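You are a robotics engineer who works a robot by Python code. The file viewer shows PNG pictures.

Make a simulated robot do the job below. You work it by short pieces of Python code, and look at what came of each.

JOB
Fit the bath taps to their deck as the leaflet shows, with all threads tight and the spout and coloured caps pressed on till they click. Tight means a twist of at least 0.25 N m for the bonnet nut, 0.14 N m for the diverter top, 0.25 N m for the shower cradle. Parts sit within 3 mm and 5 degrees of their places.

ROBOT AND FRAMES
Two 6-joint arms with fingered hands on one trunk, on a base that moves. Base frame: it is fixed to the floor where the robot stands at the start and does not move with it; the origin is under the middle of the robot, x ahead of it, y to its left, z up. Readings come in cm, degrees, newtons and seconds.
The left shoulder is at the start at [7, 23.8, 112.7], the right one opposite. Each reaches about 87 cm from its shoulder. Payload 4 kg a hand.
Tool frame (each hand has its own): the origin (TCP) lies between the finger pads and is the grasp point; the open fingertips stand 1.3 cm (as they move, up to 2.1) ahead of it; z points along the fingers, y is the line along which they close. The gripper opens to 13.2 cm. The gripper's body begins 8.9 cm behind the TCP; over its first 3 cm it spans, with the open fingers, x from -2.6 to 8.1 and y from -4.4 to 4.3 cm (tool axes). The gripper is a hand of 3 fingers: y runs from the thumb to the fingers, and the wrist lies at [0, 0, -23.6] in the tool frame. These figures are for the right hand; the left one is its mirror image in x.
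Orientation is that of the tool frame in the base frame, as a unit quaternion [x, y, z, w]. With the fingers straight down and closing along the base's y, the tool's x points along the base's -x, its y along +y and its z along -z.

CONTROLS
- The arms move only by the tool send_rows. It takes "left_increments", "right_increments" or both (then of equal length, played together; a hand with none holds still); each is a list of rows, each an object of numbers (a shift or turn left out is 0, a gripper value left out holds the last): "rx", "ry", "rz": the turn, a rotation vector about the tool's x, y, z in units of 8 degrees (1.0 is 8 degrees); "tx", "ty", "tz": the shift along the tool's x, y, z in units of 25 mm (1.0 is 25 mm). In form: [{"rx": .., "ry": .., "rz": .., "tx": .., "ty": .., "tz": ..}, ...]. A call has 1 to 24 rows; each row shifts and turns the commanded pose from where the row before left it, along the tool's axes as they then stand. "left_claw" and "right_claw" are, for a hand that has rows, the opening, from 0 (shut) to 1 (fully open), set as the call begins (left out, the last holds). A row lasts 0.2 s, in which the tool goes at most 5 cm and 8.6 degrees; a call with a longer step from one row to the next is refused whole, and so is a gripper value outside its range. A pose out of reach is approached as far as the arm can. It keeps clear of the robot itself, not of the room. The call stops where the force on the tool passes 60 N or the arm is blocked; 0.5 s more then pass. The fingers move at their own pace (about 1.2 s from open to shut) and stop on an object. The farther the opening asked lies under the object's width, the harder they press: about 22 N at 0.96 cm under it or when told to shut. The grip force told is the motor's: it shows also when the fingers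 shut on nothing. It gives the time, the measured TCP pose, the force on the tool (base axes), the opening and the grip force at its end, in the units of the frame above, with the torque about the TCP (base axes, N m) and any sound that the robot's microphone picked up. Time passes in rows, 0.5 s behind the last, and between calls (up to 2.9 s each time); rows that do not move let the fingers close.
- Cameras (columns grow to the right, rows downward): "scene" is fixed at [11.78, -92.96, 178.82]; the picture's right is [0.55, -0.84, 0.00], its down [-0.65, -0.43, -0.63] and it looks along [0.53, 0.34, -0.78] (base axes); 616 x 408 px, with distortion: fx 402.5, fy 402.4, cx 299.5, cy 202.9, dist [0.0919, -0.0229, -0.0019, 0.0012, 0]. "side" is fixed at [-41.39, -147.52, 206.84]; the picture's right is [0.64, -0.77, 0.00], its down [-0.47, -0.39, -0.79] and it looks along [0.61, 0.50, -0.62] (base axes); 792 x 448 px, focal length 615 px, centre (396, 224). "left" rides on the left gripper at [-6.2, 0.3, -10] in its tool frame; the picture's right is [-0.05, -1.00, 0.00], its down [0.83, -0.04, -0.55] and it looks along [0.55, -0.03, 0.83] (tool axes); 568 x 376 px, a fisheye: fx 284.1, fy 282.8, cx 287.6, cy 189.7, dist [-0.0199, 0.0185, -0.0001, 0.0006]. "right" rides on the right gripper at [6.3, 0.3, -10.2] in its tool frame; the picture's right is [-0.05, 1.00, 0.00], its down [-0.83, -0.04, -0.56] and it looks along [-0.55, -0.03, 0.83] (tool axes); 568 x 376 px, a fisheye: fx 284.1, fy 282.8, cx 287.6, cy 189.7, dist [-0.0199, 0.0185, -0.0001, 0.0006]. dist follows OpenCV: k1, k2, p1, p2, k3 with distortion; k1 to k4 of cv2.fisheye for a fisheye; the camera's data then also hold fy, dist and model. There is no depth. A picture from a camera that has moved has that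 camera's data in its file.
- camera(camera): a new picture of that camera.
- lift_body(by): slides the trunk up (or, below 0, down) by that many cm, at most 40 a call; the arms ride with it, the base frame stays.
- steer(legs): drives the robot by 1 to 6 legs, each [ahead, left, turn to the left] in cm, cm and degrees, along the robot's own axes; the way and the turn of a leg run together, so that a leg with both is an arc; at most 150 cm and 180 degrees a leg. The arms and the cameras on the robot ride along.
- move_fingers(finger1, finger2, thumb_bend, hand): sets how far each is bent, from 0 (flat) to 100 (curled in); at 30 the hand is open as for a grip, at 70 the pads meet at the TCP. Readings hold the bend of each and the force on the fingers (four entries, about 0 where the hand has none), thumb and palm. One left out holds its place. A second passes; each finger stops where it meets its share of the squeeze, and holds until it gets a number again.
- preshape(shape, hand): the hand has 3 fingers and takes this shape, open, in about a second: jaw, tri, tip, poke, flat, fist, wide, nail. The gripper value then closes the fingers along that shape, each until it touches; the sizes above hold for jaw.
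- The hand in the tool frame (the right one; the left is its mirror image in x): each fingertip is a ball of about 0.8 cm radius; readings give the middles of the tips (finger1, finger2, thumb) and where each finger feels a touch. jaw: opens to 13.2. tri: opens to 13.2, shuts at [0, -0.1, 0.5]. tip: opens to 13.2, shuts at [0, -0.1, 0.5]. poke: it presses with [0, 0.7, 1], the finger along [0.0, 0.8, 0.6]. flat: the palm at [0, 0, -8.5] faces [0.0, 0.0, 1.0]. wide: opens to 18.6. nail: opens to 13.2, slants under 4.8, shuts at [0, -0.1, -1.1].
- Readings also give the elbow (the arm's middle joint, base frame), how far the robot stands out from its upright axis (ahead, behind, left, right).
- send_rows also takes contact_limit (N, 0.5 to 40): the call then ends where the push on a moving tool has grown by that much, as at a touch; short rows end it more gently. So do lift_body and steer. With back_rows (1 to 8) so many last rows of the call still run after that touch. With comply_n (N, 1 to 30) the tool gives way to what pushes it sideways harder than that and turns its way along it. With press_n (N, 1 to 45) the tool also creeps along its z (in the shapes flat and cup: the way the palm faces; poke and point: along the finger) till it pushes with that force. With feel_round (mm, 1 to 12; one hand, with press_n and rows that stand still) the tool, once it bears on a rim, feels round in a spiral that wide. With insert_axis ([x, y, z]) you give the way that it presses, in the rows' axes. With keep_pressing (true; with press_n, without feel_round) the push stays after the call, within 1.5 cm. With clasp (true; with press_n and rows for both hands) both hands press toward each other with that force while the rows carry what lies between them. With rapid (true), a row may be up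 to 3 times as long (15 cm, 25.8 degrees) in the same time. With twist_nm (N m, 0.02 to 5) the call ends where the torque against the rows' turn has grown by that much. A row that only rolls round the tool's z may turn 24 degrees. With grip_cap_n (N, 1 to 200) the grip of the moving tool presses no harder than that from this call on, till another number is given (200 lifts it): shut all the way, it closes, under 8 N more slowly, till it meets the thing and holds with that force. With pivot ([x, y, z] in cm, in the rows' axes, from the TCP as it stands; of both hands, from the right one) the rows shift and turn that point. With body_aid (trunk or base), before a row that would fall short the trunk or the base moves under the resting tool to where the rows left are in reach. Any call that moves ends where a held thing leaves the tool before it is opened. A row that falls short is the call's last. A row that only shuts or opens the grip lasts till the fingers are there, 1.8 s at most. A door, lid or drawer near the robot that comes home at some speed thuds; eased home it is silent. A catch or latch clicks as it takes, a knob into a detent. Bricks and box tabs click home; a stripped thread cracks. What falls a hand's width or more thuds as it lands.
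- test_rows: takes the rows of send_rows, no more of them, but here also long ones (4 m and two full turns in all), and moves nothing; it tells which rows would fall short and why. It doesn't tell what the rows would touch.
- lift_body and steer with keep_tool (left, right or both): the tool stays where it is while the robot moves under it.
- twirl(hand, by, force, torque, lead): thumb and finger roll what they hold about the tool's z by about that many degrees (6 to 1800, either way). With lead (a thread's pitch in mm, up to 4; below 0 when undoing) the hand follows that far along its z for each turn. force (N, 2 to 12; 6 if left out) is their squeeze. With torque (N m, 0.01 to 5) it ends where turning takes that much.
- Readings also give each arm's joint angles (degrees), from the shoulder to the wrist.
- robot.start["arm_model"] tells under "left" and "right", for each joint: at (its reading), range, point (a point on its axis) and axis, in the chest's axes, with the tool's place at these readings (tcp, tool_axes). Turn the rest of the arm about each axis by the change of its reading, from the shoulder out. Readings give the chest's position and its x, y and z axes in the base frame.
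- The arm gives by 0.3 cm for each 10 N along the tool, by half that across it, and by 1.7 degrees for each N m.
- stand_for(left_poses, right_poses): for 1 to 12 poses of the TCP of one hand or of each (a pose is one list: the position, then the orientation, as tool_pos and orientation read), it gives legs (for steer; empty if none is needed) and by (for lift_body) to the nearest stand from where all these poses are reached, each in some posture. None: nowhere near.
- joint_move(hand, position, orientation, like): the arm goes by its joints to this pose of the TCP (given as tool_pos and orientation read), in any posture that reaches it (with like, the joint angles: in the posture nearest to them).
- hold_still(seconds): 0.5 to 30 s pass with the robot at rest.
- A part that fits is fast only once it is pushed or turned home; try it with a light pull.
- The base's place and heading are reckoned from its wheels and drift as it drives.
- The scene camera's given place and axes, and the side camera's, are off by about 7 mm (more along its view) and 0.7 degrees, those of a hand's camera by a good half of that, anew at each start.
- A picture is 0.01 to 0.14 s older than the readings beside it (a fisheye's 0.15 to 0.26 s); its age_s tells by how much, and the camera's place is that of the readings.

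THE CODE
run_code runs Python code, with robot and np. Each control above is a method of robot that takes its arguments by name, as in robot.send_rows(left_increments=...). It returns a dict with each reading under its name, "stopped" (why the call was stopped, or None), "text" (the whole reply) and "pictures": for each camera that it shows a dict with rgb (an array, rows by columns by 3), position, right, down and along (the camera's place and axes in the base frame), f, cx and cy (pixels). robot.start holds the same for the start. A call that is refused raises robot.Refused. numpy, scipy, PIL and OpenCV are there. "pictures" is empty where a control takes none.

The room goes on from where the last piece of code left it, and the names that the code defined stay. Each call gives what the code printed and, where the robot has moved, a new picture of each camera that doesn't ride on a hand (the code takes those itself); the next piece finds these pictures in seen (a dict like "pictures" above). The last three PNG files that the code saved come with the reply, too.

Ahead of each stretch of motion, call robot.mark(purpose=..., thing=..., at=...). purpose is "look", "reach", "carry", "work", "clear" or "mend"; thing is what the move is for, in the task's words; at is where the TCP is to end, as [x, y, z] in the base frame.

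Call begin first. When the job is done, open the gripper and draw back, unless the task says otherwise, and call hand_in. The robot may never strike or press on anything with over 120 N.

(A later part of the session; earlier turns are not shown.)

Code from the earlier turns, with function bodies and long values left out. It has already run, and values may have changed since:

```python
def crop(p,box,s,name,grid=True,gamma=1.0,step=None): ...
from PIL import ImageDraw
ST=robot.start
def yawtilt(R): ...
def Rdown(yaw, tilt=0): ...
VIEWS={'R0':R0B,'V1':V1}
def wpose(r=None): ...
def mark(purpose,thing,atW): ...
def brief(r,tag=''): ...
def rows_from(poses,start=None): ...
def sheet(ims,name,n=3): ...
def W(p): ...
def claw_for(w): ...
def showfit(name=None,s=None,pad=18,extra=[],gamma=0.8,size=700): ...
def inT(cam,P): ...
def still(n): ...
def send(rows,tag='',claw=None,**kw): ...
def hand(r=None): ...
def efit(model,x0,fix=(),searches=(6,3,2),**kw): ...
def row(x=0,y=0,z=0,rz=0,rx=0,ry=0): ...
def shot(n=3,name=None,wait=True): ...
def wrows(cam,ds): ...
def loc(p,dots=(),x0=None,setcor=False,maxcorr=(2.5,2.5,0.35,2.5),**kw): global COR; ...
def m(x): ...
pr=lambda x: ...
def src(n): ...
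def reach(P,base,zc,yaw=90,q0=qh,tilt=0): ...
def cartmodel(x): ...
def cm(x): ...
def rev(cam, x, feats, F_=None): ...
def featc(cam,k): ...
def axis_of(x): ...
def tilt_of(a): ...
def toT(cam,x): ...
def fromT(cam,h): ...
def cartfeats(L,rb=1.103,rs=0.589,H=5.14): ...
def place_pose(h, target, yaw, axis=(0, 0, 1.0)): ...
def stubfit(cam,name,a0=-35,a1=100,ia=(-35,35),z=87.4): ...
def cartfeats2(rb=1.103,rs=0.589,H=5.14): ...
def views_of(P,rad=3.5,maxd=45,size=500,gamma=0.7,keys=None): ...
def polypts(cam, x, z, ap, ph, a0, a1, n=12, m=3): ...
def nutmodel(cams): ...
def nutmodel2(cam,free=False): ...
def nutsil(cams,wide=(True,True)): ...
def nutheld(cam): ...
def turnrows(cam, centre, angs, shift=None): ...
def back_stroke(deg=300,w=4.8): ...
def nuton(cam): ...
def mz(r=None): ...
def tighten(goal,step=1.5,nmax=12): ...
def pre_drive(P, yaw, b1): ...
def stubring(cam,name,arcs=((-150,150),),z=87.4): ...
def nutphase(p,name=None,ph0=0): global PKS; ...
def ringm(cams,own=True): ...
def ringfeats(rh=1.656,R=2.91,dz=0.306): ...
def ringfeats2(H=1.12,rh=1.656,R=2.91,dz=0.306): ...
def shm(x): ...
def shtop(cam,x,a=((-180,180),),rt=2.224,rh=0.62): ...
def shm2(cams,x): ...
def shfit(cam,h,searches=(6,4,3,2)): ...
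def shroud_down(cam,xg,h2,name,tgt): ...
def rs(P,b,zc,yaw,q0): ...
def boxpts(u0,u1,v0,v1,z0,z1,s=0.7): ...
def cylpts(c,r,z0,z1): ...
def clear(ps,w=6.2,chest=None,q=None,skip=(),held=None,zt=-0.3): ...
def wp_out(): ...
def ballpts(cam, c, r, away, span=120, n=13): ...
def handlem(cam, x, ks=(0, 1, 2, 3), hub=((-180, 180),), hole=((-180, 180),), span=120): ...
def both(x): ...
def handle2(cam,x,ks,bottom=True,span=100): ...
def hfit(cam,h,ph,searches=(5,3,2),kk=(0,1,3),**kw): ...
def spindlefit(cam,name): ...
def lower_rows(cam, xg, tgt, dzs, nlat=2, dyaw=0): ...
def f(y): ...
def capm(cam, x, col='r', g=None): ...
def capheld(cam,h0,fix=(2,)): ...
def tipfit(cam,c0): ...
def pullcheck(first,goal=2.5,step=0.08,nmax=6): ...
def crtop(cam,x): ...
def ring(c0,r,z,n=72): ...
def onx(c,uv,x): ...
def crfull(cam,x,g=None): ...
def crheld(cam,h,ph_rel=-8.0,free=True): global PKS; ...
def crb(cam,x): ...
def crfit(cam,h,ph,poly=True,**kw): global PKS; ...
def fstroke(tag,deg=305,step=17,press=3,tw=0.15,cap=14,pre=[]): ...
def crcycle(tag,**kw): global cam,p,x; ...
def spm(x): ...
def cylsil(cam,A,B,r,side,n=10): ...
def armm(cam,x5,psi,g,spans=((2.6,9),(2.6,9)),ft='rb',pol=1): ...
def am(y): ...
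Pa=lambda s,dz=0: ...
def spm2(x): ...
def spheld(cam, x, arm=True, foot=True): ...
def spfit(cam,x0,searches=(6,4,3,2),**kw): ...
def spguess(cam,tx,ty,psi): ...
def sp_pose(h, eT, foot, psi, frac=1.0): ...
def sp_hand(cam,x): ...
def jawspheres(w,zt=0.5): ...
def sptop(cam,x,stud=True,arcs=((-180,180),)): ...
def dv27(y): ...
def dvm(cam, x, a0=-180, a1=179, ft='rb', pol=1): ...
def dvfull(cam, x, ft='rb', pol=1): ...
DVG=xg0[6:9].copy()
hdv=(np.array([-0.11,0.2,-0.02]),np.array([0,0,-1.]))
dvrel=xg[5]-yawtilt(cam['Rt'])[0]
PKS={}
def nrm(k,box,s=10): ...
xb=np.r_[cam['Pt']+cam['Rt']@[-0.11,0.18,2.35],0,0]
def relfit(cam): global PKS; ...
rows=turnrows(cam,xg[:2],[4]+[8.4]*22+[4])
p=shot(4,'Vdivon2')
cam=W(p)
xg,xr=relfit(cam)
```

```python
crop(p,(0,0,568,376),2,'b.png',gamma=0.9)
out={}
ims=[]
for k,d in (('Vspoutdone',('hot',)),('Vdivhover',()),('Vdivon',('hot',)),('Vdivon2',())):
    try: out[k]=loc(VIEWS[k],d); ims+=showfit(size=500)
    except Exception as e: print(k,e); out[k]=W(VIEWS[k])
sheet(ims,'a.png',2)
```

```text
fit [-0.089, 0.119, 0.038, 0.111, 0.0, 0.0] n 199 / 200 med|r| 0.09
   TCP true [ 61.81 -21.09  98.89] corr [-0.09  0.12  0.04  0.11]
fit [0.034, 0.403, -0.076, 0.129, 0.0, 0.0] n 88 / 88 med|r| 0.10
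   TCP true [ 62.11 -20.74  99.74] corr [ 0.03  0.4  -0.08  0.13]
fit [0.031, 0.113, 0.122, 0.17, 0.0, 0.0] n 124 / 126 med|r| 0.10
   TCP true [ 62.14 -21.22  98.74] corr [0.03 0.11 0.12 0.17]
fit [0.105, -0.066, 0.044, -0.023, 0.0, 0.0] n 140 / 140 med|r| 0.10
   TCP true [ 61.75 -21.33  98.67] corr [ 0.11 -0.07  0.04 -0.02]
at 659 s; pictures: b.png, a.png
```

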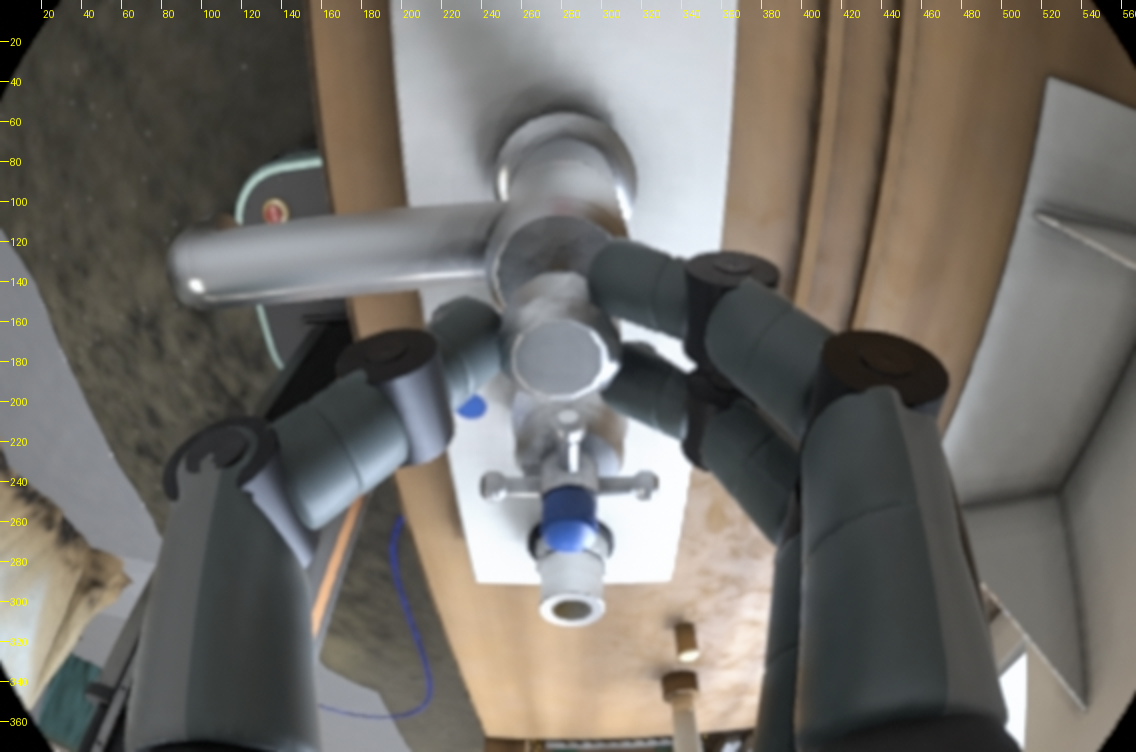

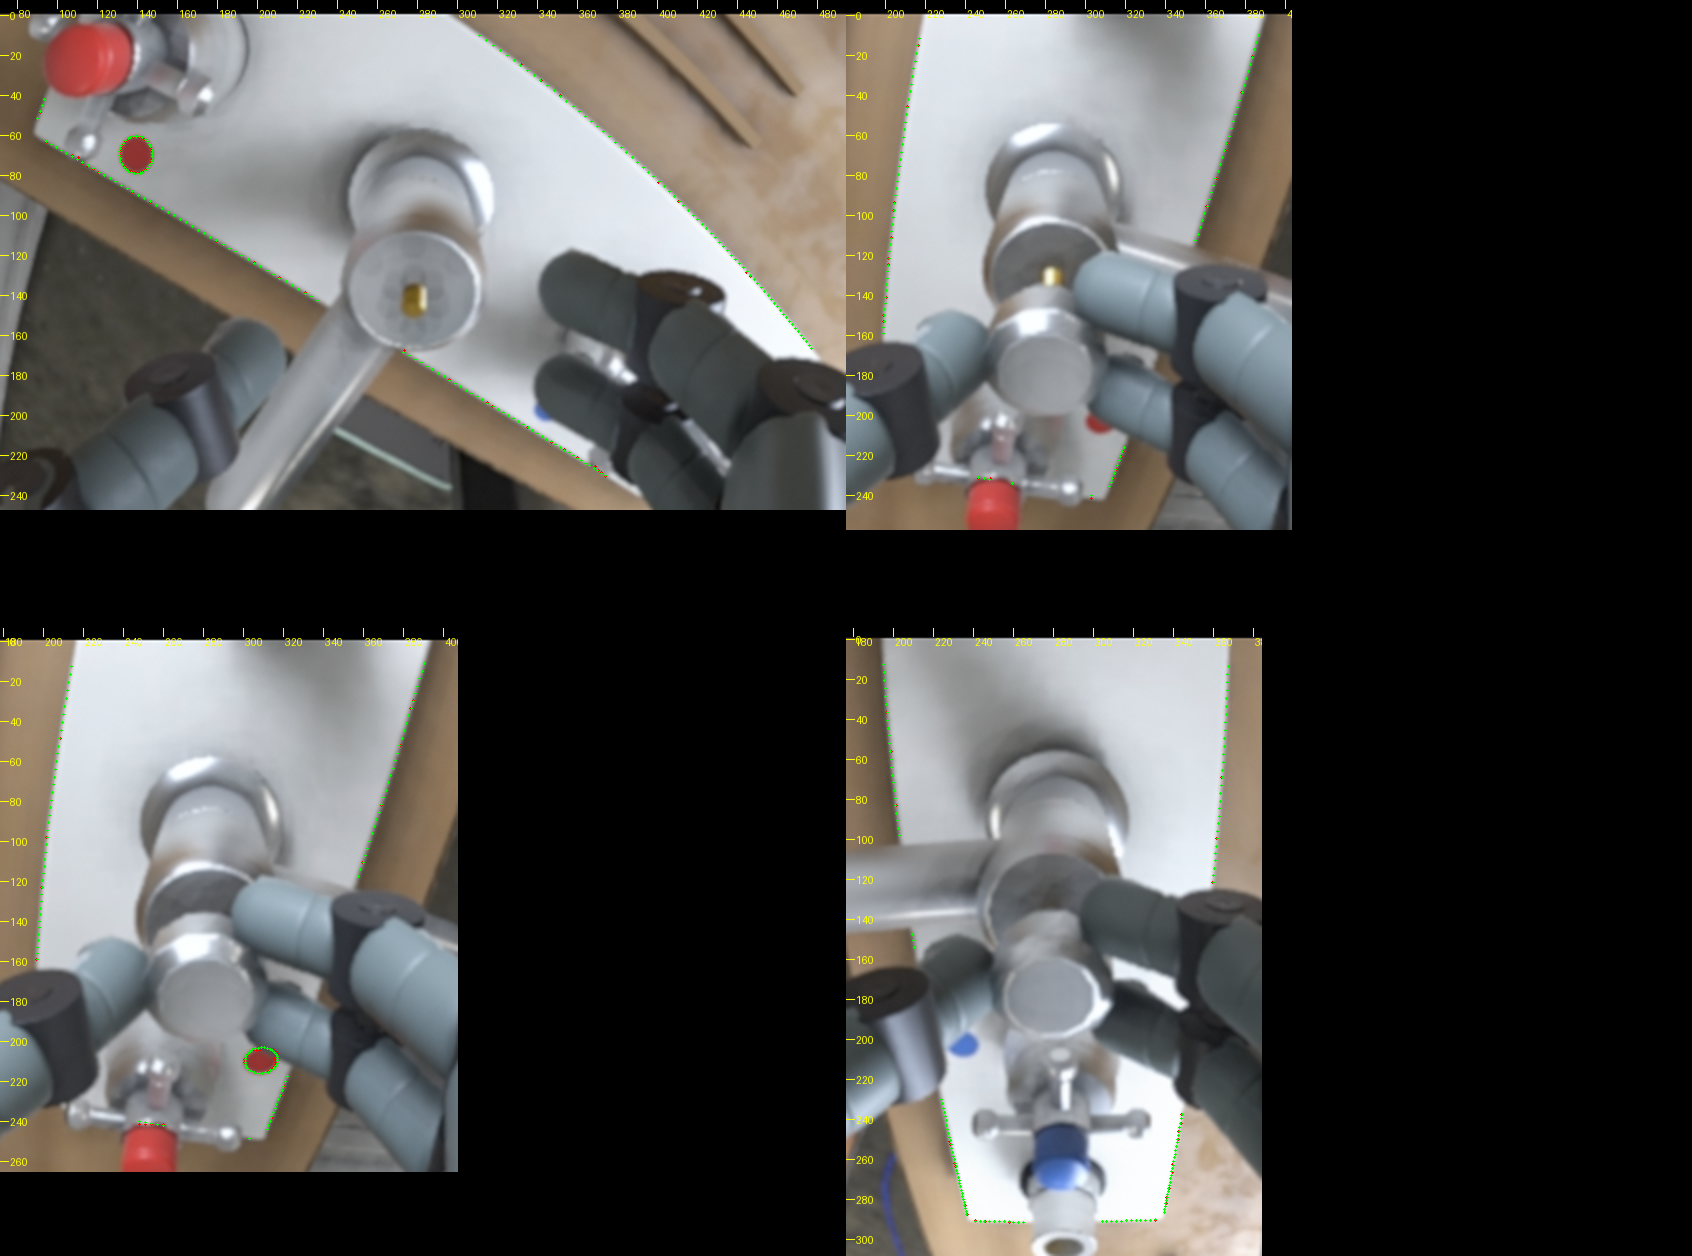

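```python
cam=out['Vdivon2']
mark('mend','diverter top',[61.68,-21.08,98.2])
r=send(wrows(cam,[[-0.02,0.06,0]]*4)+still(4),'slide',press_n=2.5); hand()
p=shot(4,'Vdivon3'); crop(p,(210,90,350,220),7,'c.png',gamma=1.0); cam=loc(p,()); brief(ST)
xg,xr=relfit(cam)
```

```text
slide t661.1 P [ 61.49 -21.07  97.98] yaw 92.2 tilt 0.2 F [-0.44 -2.07 -0.2 ] M [-0.03  0.04 -0.03] w 1.64 gf 9.8 q [-23, 47, 0, 122, 42, -90, 110] base [ 24.41 -51.8   89.6 ] zc 145.3 STOP: None
    left_mean force : [0.11, 0.01, 0.07]
    right_mean force : [-0.16, -0.84, -0.34]
    right_touch : [[0.76, 1.16, 0.43], [-0.83, 1.17, 0.54], [0.0, -1.0, 0.41]]
    right joints allow a turn about the tool's z of : [60.0, -280.0]
    stops so far : 1
   tips [[1.06, 1.53, 0.49], [-1.23, 1.69, 0.48], [-0.03, -1.66, 0.46]] bend [66.0, 65.0, 65.0] ff [4.0, 5.7, 0.0, 0.1, 7.1, 0.0]
fit [0.133, -0.12, 0.17, 0.078, 0.0, 0.0] n 142 / 142 med|r| 0.10
   TCP true [ 61.67 -21.23  98.08] corr [ 0.13 -0.12  0.17  0.08]
 t661.6 P [ 61.49 -21.07  97.96] yaw 92.2 tilt 0.2 F [-0.9  -1.63 -0.7 ] M [-0.01 -0.02 -0.02] w 1.67 gf 10.3 q [-23, 47, 0, 122, 42, -90, 110] base [ 24.4  -51.79  89.6 ] zc 145.3 STOP: None
    left_mean force : [0.01, -0.46, 0.01]
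    right_mean force : [-0.44, -2.22, -0.2]
    right_touch : [[0.83, 1.09, 0.43], [-0.81, 1.3, 0.49], [-0.06, -0.94, 0.39]]
    stops so far : 1
fit [61.923, -21.303, 98.099, -0.146, -0.228, 92.134] n 47 / 56 med|r| 0.55
(array([-0.08,  0.25, -0.02]), array([ 0., -0., -1.]))
fit [61.835, -21.165, 95.6, 0.0, 0.0] n 19 / 19 med|r| 0.21
offset [ 0.09 -0.14] stem foot z 95.72
at 662 s; pictures: scene, side, c.png, a.png
```

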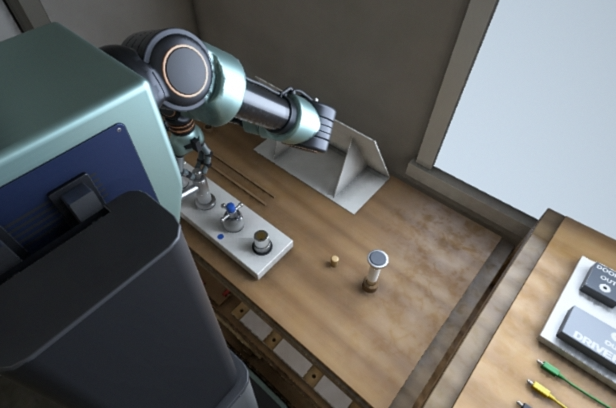

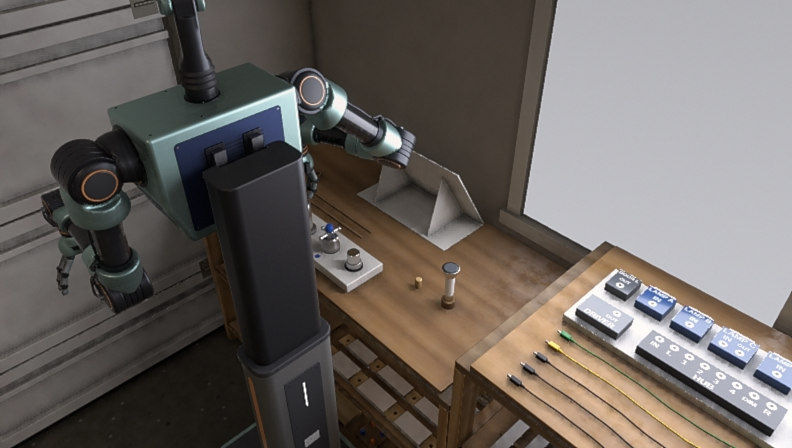

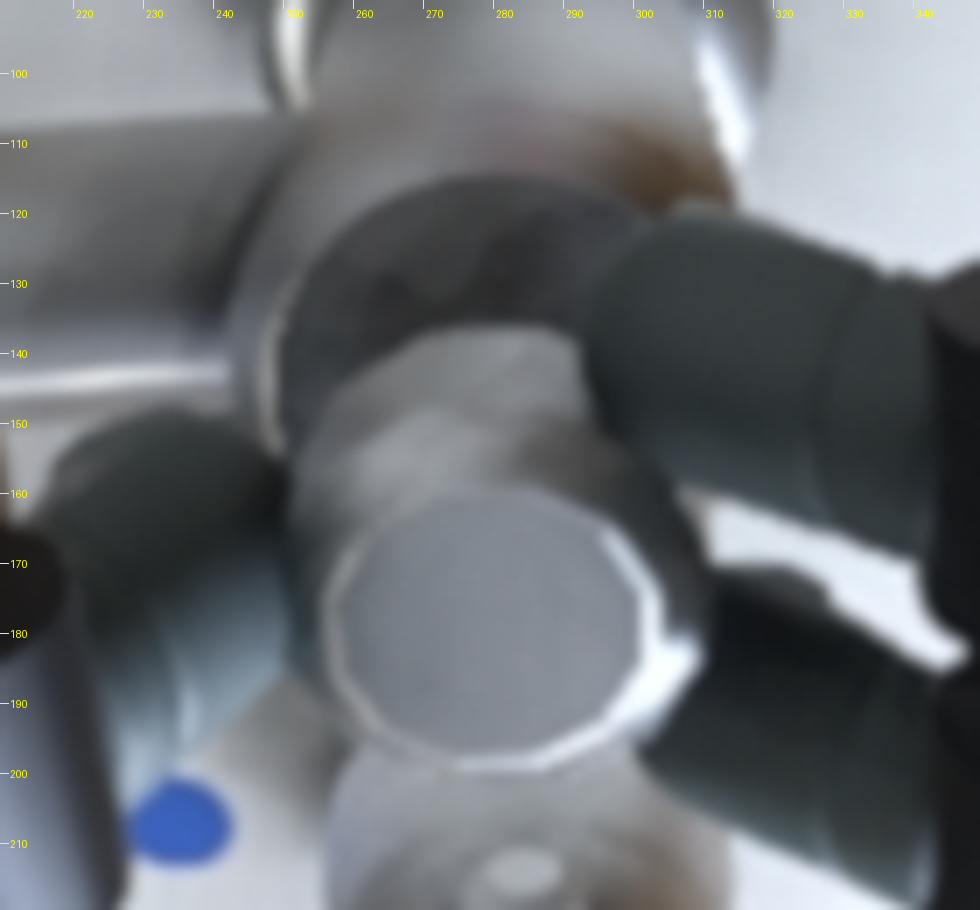

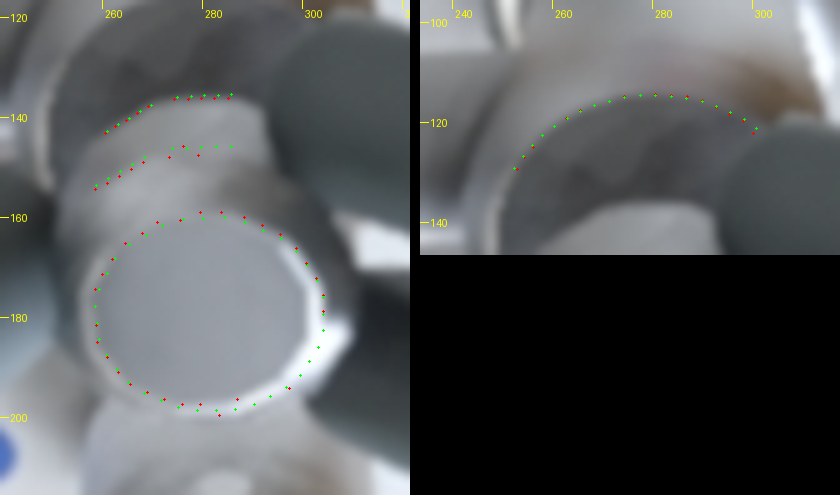

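```python
mark('work','diverter top',[61.86,-21.17,97.7])
rows=still(2)+turnrows(cam,[xg[0]-0.03,xg[1]+0.04],[4]+[8.2]*6+[3],shift=[0,-0.03,0])
r=send(rows,'screw 1b',press_n=3,twist_nm=0.08); hand()
p=shot(4,'Vdivon4'); crop(p,(210,90,350,220),7,'c.png',gamma=1.0); brief(ST)
try: cam=loc(p,('hot',))
except Exception as e: print(e); cam=W(p)
xg,xr=relfit(cam)
```

```text
screw 1b t664.0 P [ 61.7  -20.79  97.76] yaw 36.0 tilt 0.7 F [ 0.45 -1.15  2.8 ] M [-0.    0.02  0.02] w 1.8 gf 10.4 q [-22, 46, 0, 122, 41, -91, 166] base [ 24.4  -51.79  89.6 ] zc 145.3 STOP: None
    right_touch : [[0.72, 1.19, 0.45], [-0.84, 1.29, 0.51], [-0.05, -1.0, 0.43]]
    right joints allow a turn about the tool's z of : [0.0, -330.0]
    stops so far : 1
   tips [[1.21, 1.53, 0.39], [-1.19, 1.73, 0.51], [-0.01, -1.56, 0.46]] bend [66.0, 65.0, 65.0] ff [6.4, 6.8, 0.0, 0.0, 8.0, 0.0]
 t664.5 P [ 61.7  -20.78  97.75] yaw 36.0 tilt 0.7 F [ 0.28 -1.38  3.  ] M [-0.02  0.02  0.02] w 1.79 gf 9.6 q [-22, 46, 0, 122, 41, -91, 166] base [ 24.4  -51.79  89.6 ] zc 145.3 STOP: None
    left_mean force : [-0.03, -0.06, -0.44]
    right_mean force : [0.63, -1.95, 3.12]
    right_touch : [[0.68, 1.18, 0.39], [-0.8, 1.33, 0.46], [-0.02, -1.06, 0.39]]
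    stops so far : 1
fit [-0.011, -0.141, 0.14, -0.087, 0.0, 0.0] n 179 / 179 med|r| 0.10
   TCP true [ 61.68 -20.96  97.99] corr [-0.01 -0.14  0.14 -0.09]
fit [61.706, -21.249, 98.008, -0.352, -0.556, 36.157] n 47 / 56 med|r| 0.40
(array([-0.15,  0.25, -0.02]), array([-0., -0., -1.]))
fit [61.831, -21.085, 95.6, 0.0, 0.0] n 19 / 19 med|r| 0.13
offset [-0.13 -0.16] stem foot z 95.63
at 665 s; pictures: scene, side, c.png, a.png
```

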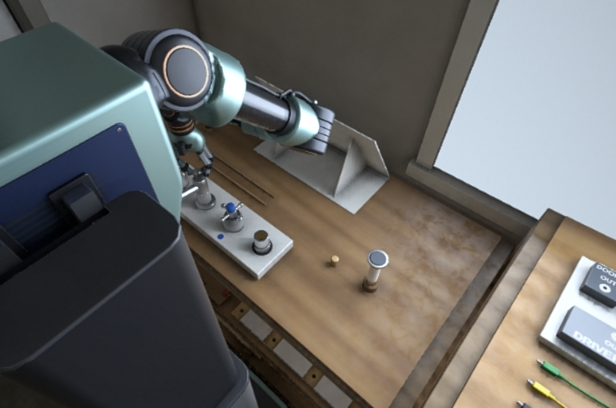

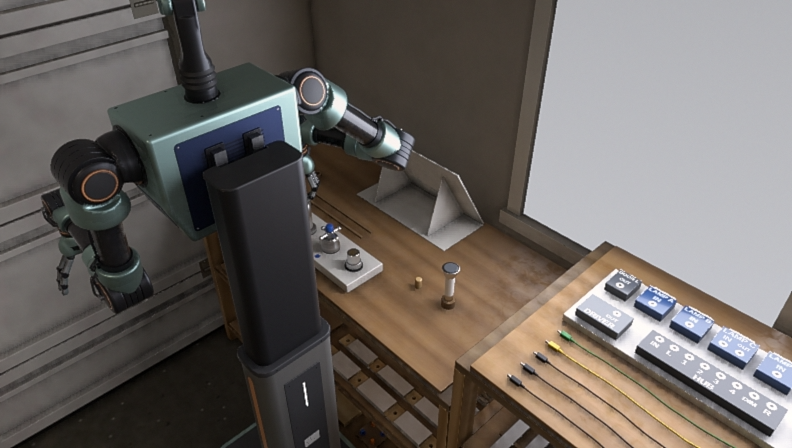

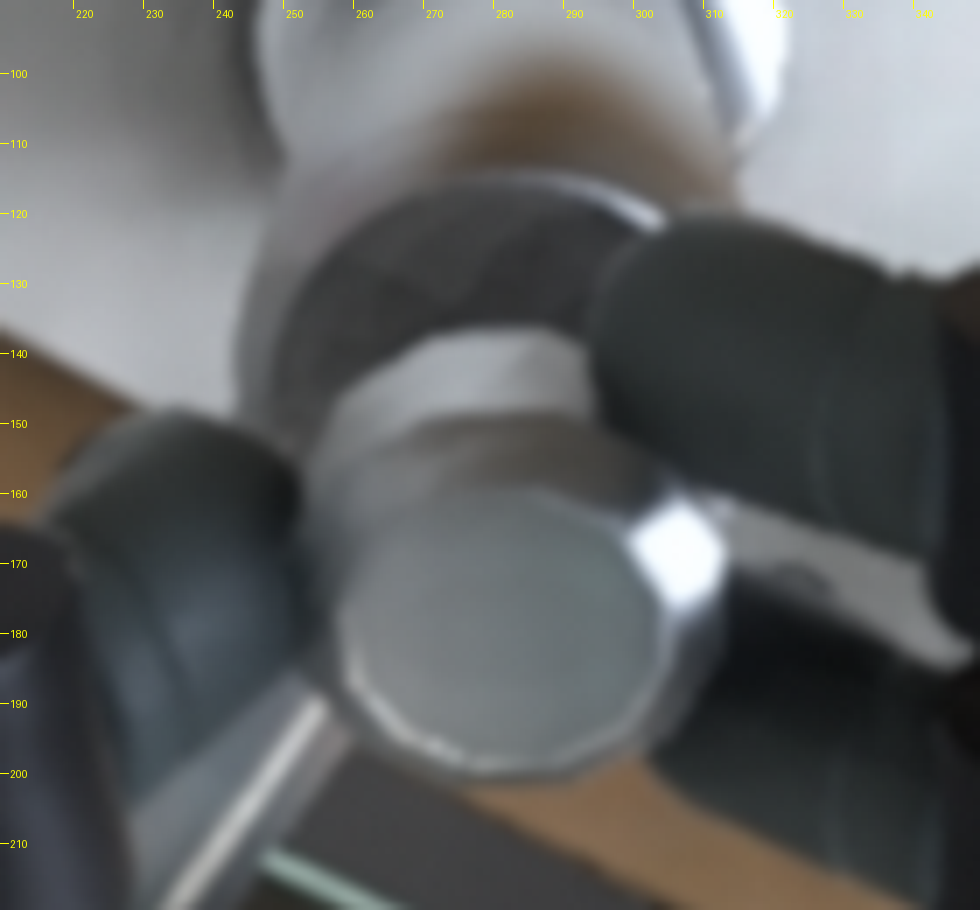

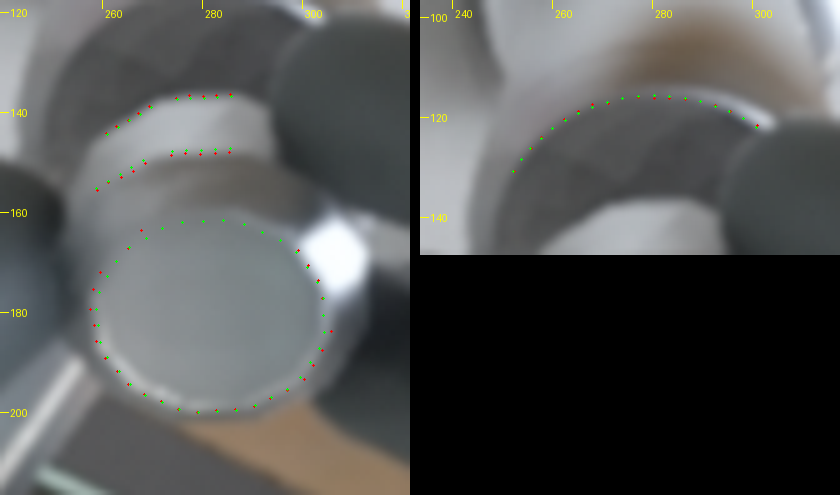

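```python
yaw0=yawtilt(cam['Rt'])[0]
Pn=cam['Pt']+cam['Rt']@[-0.03,0.2,0]+[0,0,0.12]
rows=still(1)+rows_from([(Pn,Rdown(yaw0))],(cam['Pt'],cam['Rt']))+[row(rz=-300/13)]*13
r=send(rows,'wind back',claw=claw_for(3.7)); hand()
p=shot(4,'Vdivfree1'); crop(p,(210,90,350,220),7,'c.png',gamma=1.0); crop(p,(0,0,568,376),2,'b.png',gamma=0.9)
try: cam=loc(p,())
except Exception as e: print(e); cam=W(p)
PKS={}
xg=efit(lambda x:dvfull(cam,np.r_[x,DVG],ft='lum',pol=0)+dvm(cam,np.r_[x[:6],1.253],60,300,ft='lum',pol=0),[61.85,-21.15,98.1,0,0,xg[5]],fix=[3,4],searches=(5,3,2),minmag=0.8); ims=showfit(size=500); print(toT(cam,xg))
xr=efit(lambda x:rev(cam,x,[('a',0,1.519,-60,60,'lum',1)]),[61.84,-21.14,95.6,0,0],fix=[2,3,4],searches=(5,3,2)); ims+=showfit(size=500); sheet(ims,'a.png',2)
```

```text
wind back t669.2 P [ 61.77 -21.    98.18] yaw -23.8 tilt 0.3 F [ 0.23  0.53 -0.3 ] M [-0.03 -0.03 -0.03] w 3.71 gf 0.1 q [-24, 48, 0, 122, 43, -88, -133] base [ 24.4  -51.79  89.6 ] zc 145.2 STOP: None
    right joints allow a turn about the tool's z of : [300.0, -40.0]
    stops so far : 1
   tips [[1.19, 2.65, 0.45], [-1.2, 2.76, 0.5], [0.01, -2.57, 0.4]] bend [59.0, 59.0, 59.0] ff [0.1, 0.0, 0.0, 0.1, 0.1, 0.0]
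fit [-0.065, -0.015, -0.043, 0.117, 0.0, 0.0] n 125 / 125 med|r| 0.10
   TCP true [ 61.71 -20.99  98.03] corr [-0.06 -0.02 -0.04  0.12]
fit [61.691, -21.035, 98.049, 0.0, 0.0, 36.221] n 69 / 88 med|r| 0.47
(array([ 0.  ,  0.05, -0.02]), array([-0.,  0., -1.]))
fit [61.826, -21.127, 95.6, 0.0, 0.0] n 24 / 24 med|r| 0.09
at 670 s; pictures: scene, side, c.png, b.png, a.png
```

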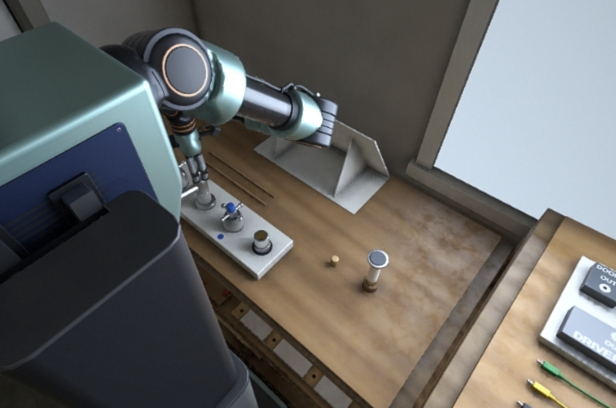

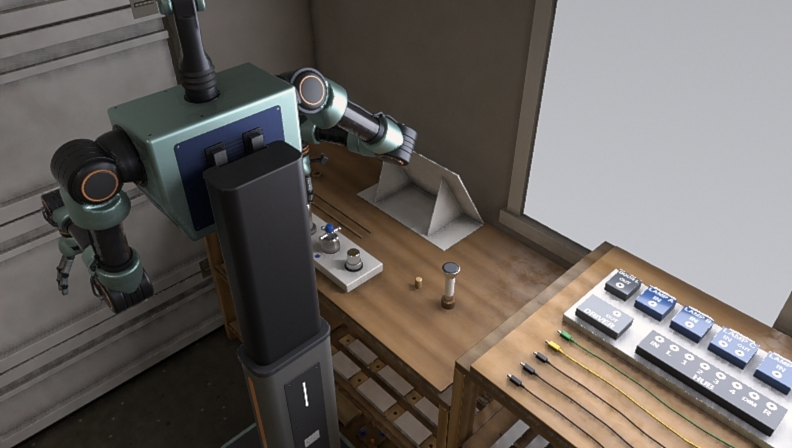

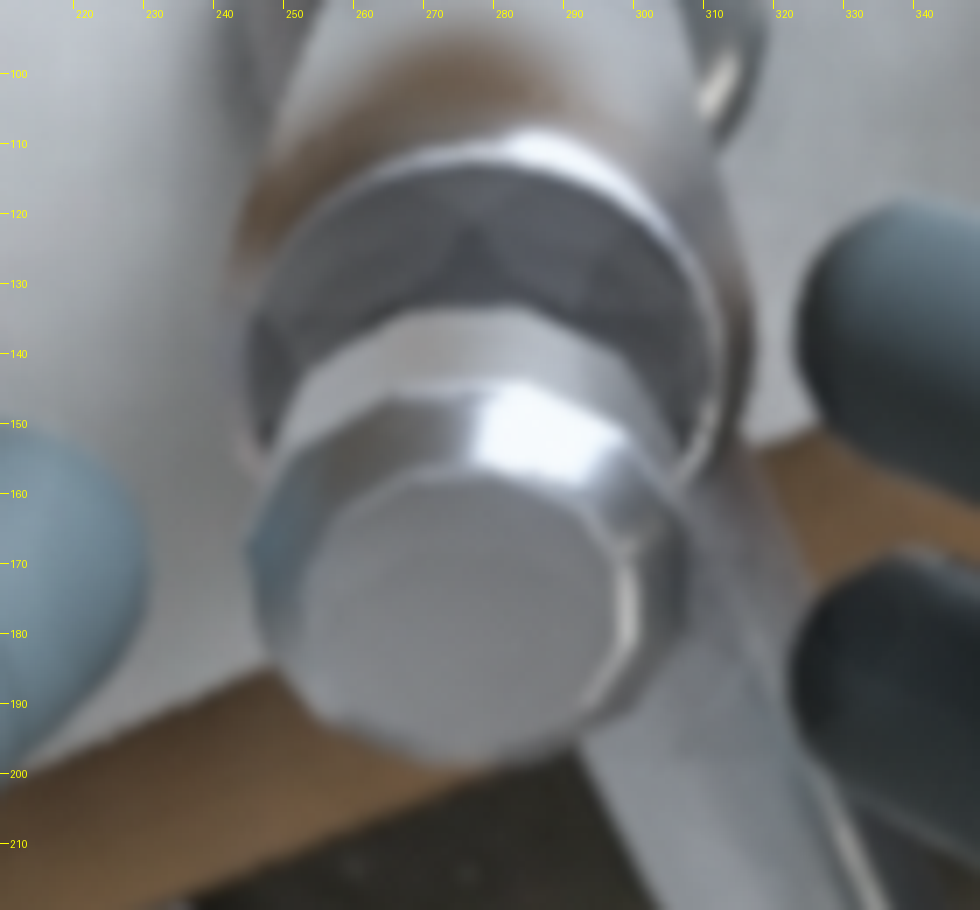

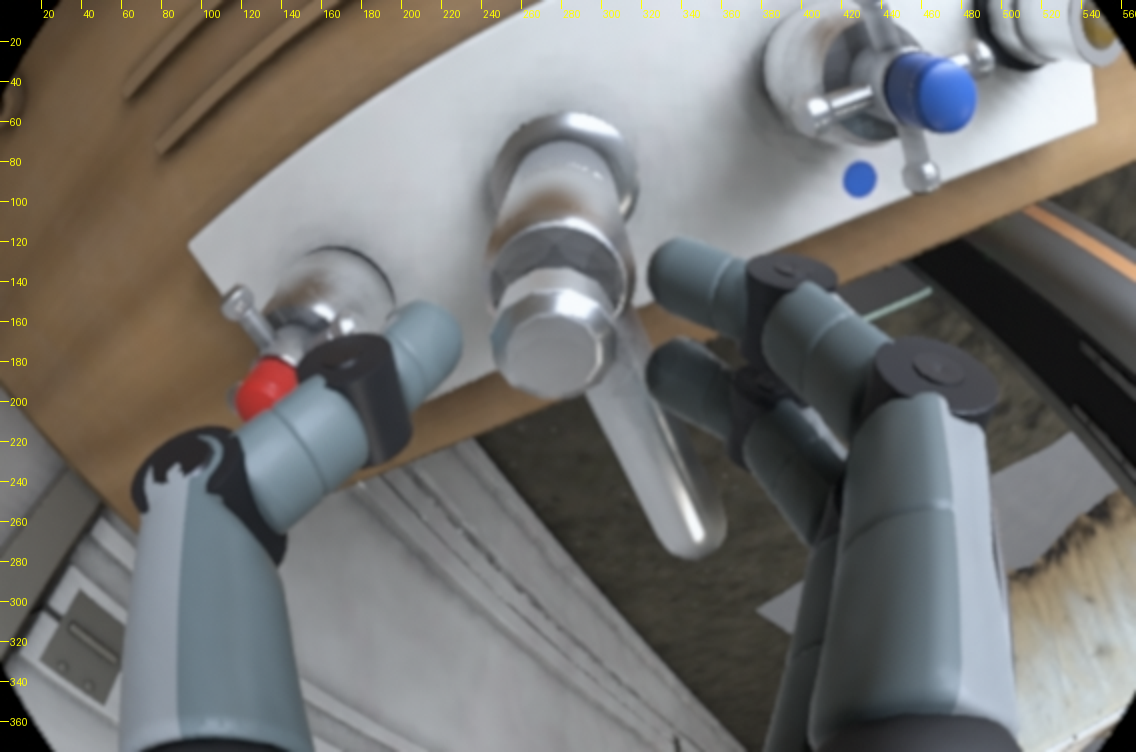

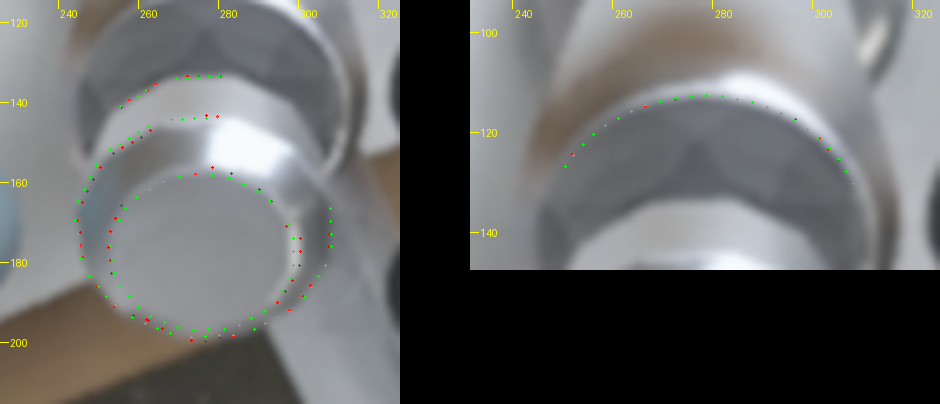

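```python
def dvheight(p,ph,z0=98.3,show=True):
    global PKS
    c=W(p)
    xr=efit(lambda x:rev(c,x,[('a',0,1.519,-35,60,'lum',1)]),[61.84,-21.14,95.6,0,0],fix=[2,3,4],searches=(6,3,2),verbose=False); ims=showfit(size=500)
    PKS={}
    xg=efit(lambda x:dvfull(c,np.r_[x,DVG],ft='lum',pol=0),np.r_[xr[:2]-0.16*c['Rt'][:2,0],z0-0.26,0,0,ph],fix=[2,3,4],searches=(5,3,2),minmag=0.8,verbose=False); ims+=showfit(size=500)
    o=c['Rt'].T@np.r_[xg[:2]-xr[:2],0]; zs=xg[2]-o[0]/0.62
    print('   ring',np.round(xr[:2],2),'offset in tool',np.round(o[:2],2),'shoulder above spout top %.2f'%(zs-95.6),'phase %.1f'%xg[5],'knob in tool',inT(c,[xr[0],xr[1],zs]))
    if show: sheet(ims,'a.png',2)
    return zs,xg[5]
zs,ph=dvheight(p,36.2,show=False)
r=fstroke('screw 2',deg=300,step=13.1,press=2.5,tw=0.07,cap=9,pre=[row(x=0.1,y=0.03,z=-0.2)])
p=shot(4,'Vdivon5'); crop(p,(210,90,350,220),7,'c.png',gamma=1.0); brief(ST)
d=(-23.8-yawtilt(wpose()[1])[0])%360; print('turned',d)
zs,ph=dvheight(p,ph-d,z0=zs-0.1)
```

```text
ring [ 61.88 -21.11] offset in tool [-0.17 -0.04] shoulder above spout top 2.71 phase 36.4 knob in tool [ 0.15  0.08 -0.24]
grip t671.0 P [ 61.69 -21.16  98.27] yaw -24.0 tilt 0.3 F [-0.72  0.11  0.  ] M [0.01 0.02 0.01] w 1.72 gf 1.4 q [-24, 49, 0, 122, 44, -88, -132] base [ 24.4  -51.79  89.6 ] zc 145.2 STOP: None
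    left_mean force : [-0.13, -0.24, 0.08]
    right_mean force : [-0.26, 0.31, 0.19]
    right_touch : [[0.77, 1.01, 0.62], [-0.82, 0.99, 0.59], [-0.06, -1.1, 0.56]]
    right joints allow a turn about the tool's z of : [300.0, -40.0]
    stops so far : 1
screw 2 t676.3 P [ 61.74 -21.04  98.05] yaw 36.1 tilt 0.5 F [0.13 0.52 2.5 ] M [-0.03 -0.03  0.03] w 1.6 gf 5.8 q [-24, 49, 0, 122, 44, -88, 168] base [ 24.4  -51.79  89.6 ] zc 145.2 STOP: None
    right_touch : [[0.7, 0.89, 0.47], [-0.89, 0.99, 0.49], [-0.06, -1.16, 0.45]]
    right joints allow a turn about the tool's z of : [0.0, -340.0]
    stops so far : 1
   tips [[1.21, 1.37, 0.49], [-1.23, 1.55, 0.49], [0.05, -1.87, 0.37]] bend [67.0, 66.0, 64.0] ff [4.5, 4.5, 0.1, 0.1, 7.1, 0.0]
 t676.8 P [ 61.74 -21.03  98.05] yaw 36.1 tilt 0.5 F [0.  0.  3.2] M [-0.01 -0.02  0.02] w 1.59 gf 9.1 q [-24, 49, 0, 122, 44, -88, 167] base [ 24.4  -51.79  89.6 ] zc 145.2 STOP: None
    left_mean force : [-0.27, 0.06, -0.06]
    right_mean force : [0.09, -0.38, 2.73]
    right_touch : [[0.74, 0.84, 0.5], [-0.78, 1.03, 0.43], [-0.03, -1.18, 0.42]]
    stops so far : 1
turned 300.0618154655226
   ring [ 61.77 -20.98] offset in tool [-0.18  0.07] shoulder above spout top 2.63 phase -262.2 knob in tool [ 0.11 -0.07 -0.21]
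at 677 s; pictures: scene, side, c.png, a.png
```

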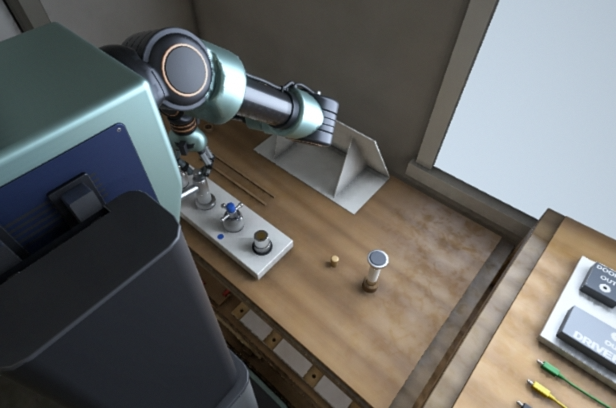

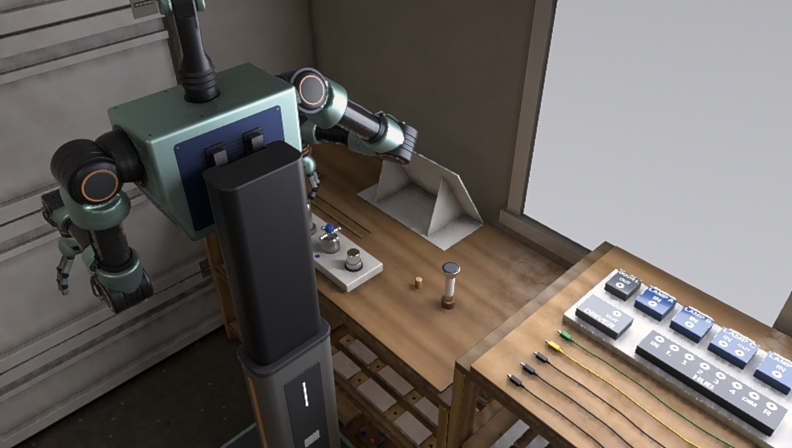

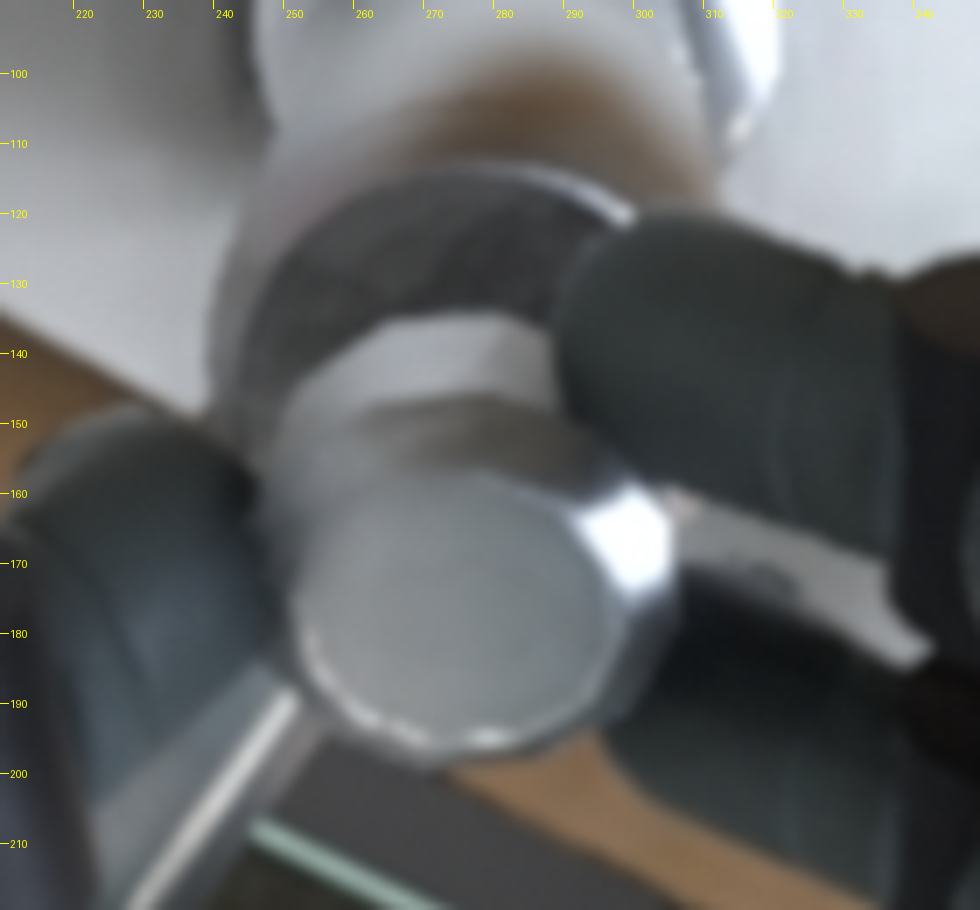

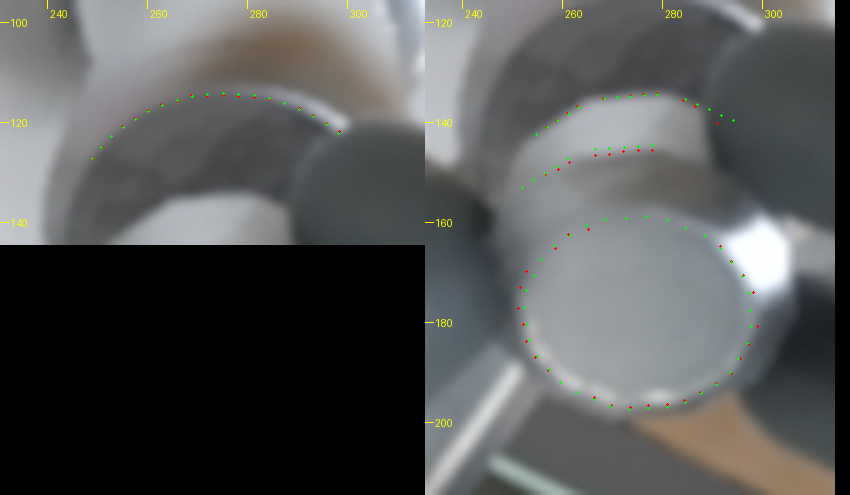

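```python
def dvcycle(tag,step=13.1,tw=0.07,cap=9,deg=300,pre=[]):
    global zs,ph,p
    r=send(still(1)+[row(z=-0.1)]+[row(rz=-300/13)]*13,'wind back',claw=claw_for(3.7))
    y0=yawtilt(wpose()[1])[0]
    r=fstroke(tag,deg=deg,step=step,press=2.5,tw=tw,cap=cap,pre=pre+still(1))
    p=shot(4); crop(p,(210,90,350,220),7,'c.png',gamma=1.0); brief(ST)
    d=(y0-yawtilt(wpose()[1])[0])%360; print('turned',d)
    zs,ph=dvheight(p,ph-d+1,z0=zs-0.08); return r
r=dvcycle('screw 3')
```

```text
wind back t681.3 P [ 61.86 -21.02  98.11] yaw -23.9 tilt 0.4 F [ 0.46 -0.45 -0.1 ] M [ 0.03  0.07 -0.01] w 3.56 gf 0.1 q [-24, 49, 0, 122, 44, -88, -133] base [ 24.4  -51.79  89.6 ] zc 145.2 STOP: None
    right joints allow a turn about the tool's z of : [300.0, -40.0]
    stops so far : 1
grip t683.0 P [ 61.87 -21.    98.09] yaw -24.0 tilt 0.4 F [-0.03 -1.31 -0.5 ] M [-0.01  0.05  0.  ] w 1.56 gf 6.7 q [-24, 49, 0, 122, 44, -88, -133] base [ 24.4  -51.79  89.6 ] zc 145.2 STOP: None
    left_mean force : [-0.03, -0.19, -0.16]
    right_mean force : [-0.2, -0.4, 0.29]
    right_touch : [[0.82, 1.03, 0.48], [-0.81, 0.98, 0.61], [-0.14, -1.26, 0.48]]
    right joints allow a turn about the tool's z of : [300.0, -40.0]
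    stops so far : 1
screw 3 t688.2 P [ 61.7  -21.14  97.94] yaw 36.2 tilt 0.3 F [ 0.4  -0.76  4.  ] M [-0.02 -0.01  0.03] w 1.57 gf 8.9 q [-24, 48, 0, 122, 43, -89, 167] base [ 24.4  -51.79  89.6 ] zc 145.3 STOP: None
    right_touch : [[0.83, 1.0, 0.54], [-0.91, 0.91, 0.61], [-0.1, -1.31, 0.39]]
    right joints allow a turn about the tool's z of : [0.0, -330.0]
    stops so far : 1
   tips [[1.18, 1.34, 0.45], [-1.19, 1.46, 0.66], [0.01, -1.97, 0.36]] bend [67.0, 66.0, 64.0] ff [5.2, 6.5, 0.1, 0.0, 9.3, 0.0]
 t688.7 P [ 61.7  -21.14  97.94] yaw 36.2 tilt 0.3 F [ 0.04 -1.91  3.6 ] M [-0.05 -0.04  0.03] w 1.57 gf 9.2 q [-24, 48, 0, 122, 43, -89, 167] base [ 24.4  -51.79  89.6 ] zc 145.3 STOP: None
    left_mean force : [-0.28, -0.05, -0.28]
    right_mean force : [0.46, -1.29, 3.47]
    right_touch : [[0.85, 0.92, 0.47], [-0.93, 0.98, 0.63], [-0.09, -1.29, 0.4]]
    stops so far : 1
turned 299.8532808468381
   ring [ 61.78 -21.02] offset in tool [-0.16  0.06] shoulder above spout top 2.55 phase -557.4 knob in tool [ 0.09 -0.07 -0.24]
at 689 s; pictures: scene, side, c.png, a.png
```

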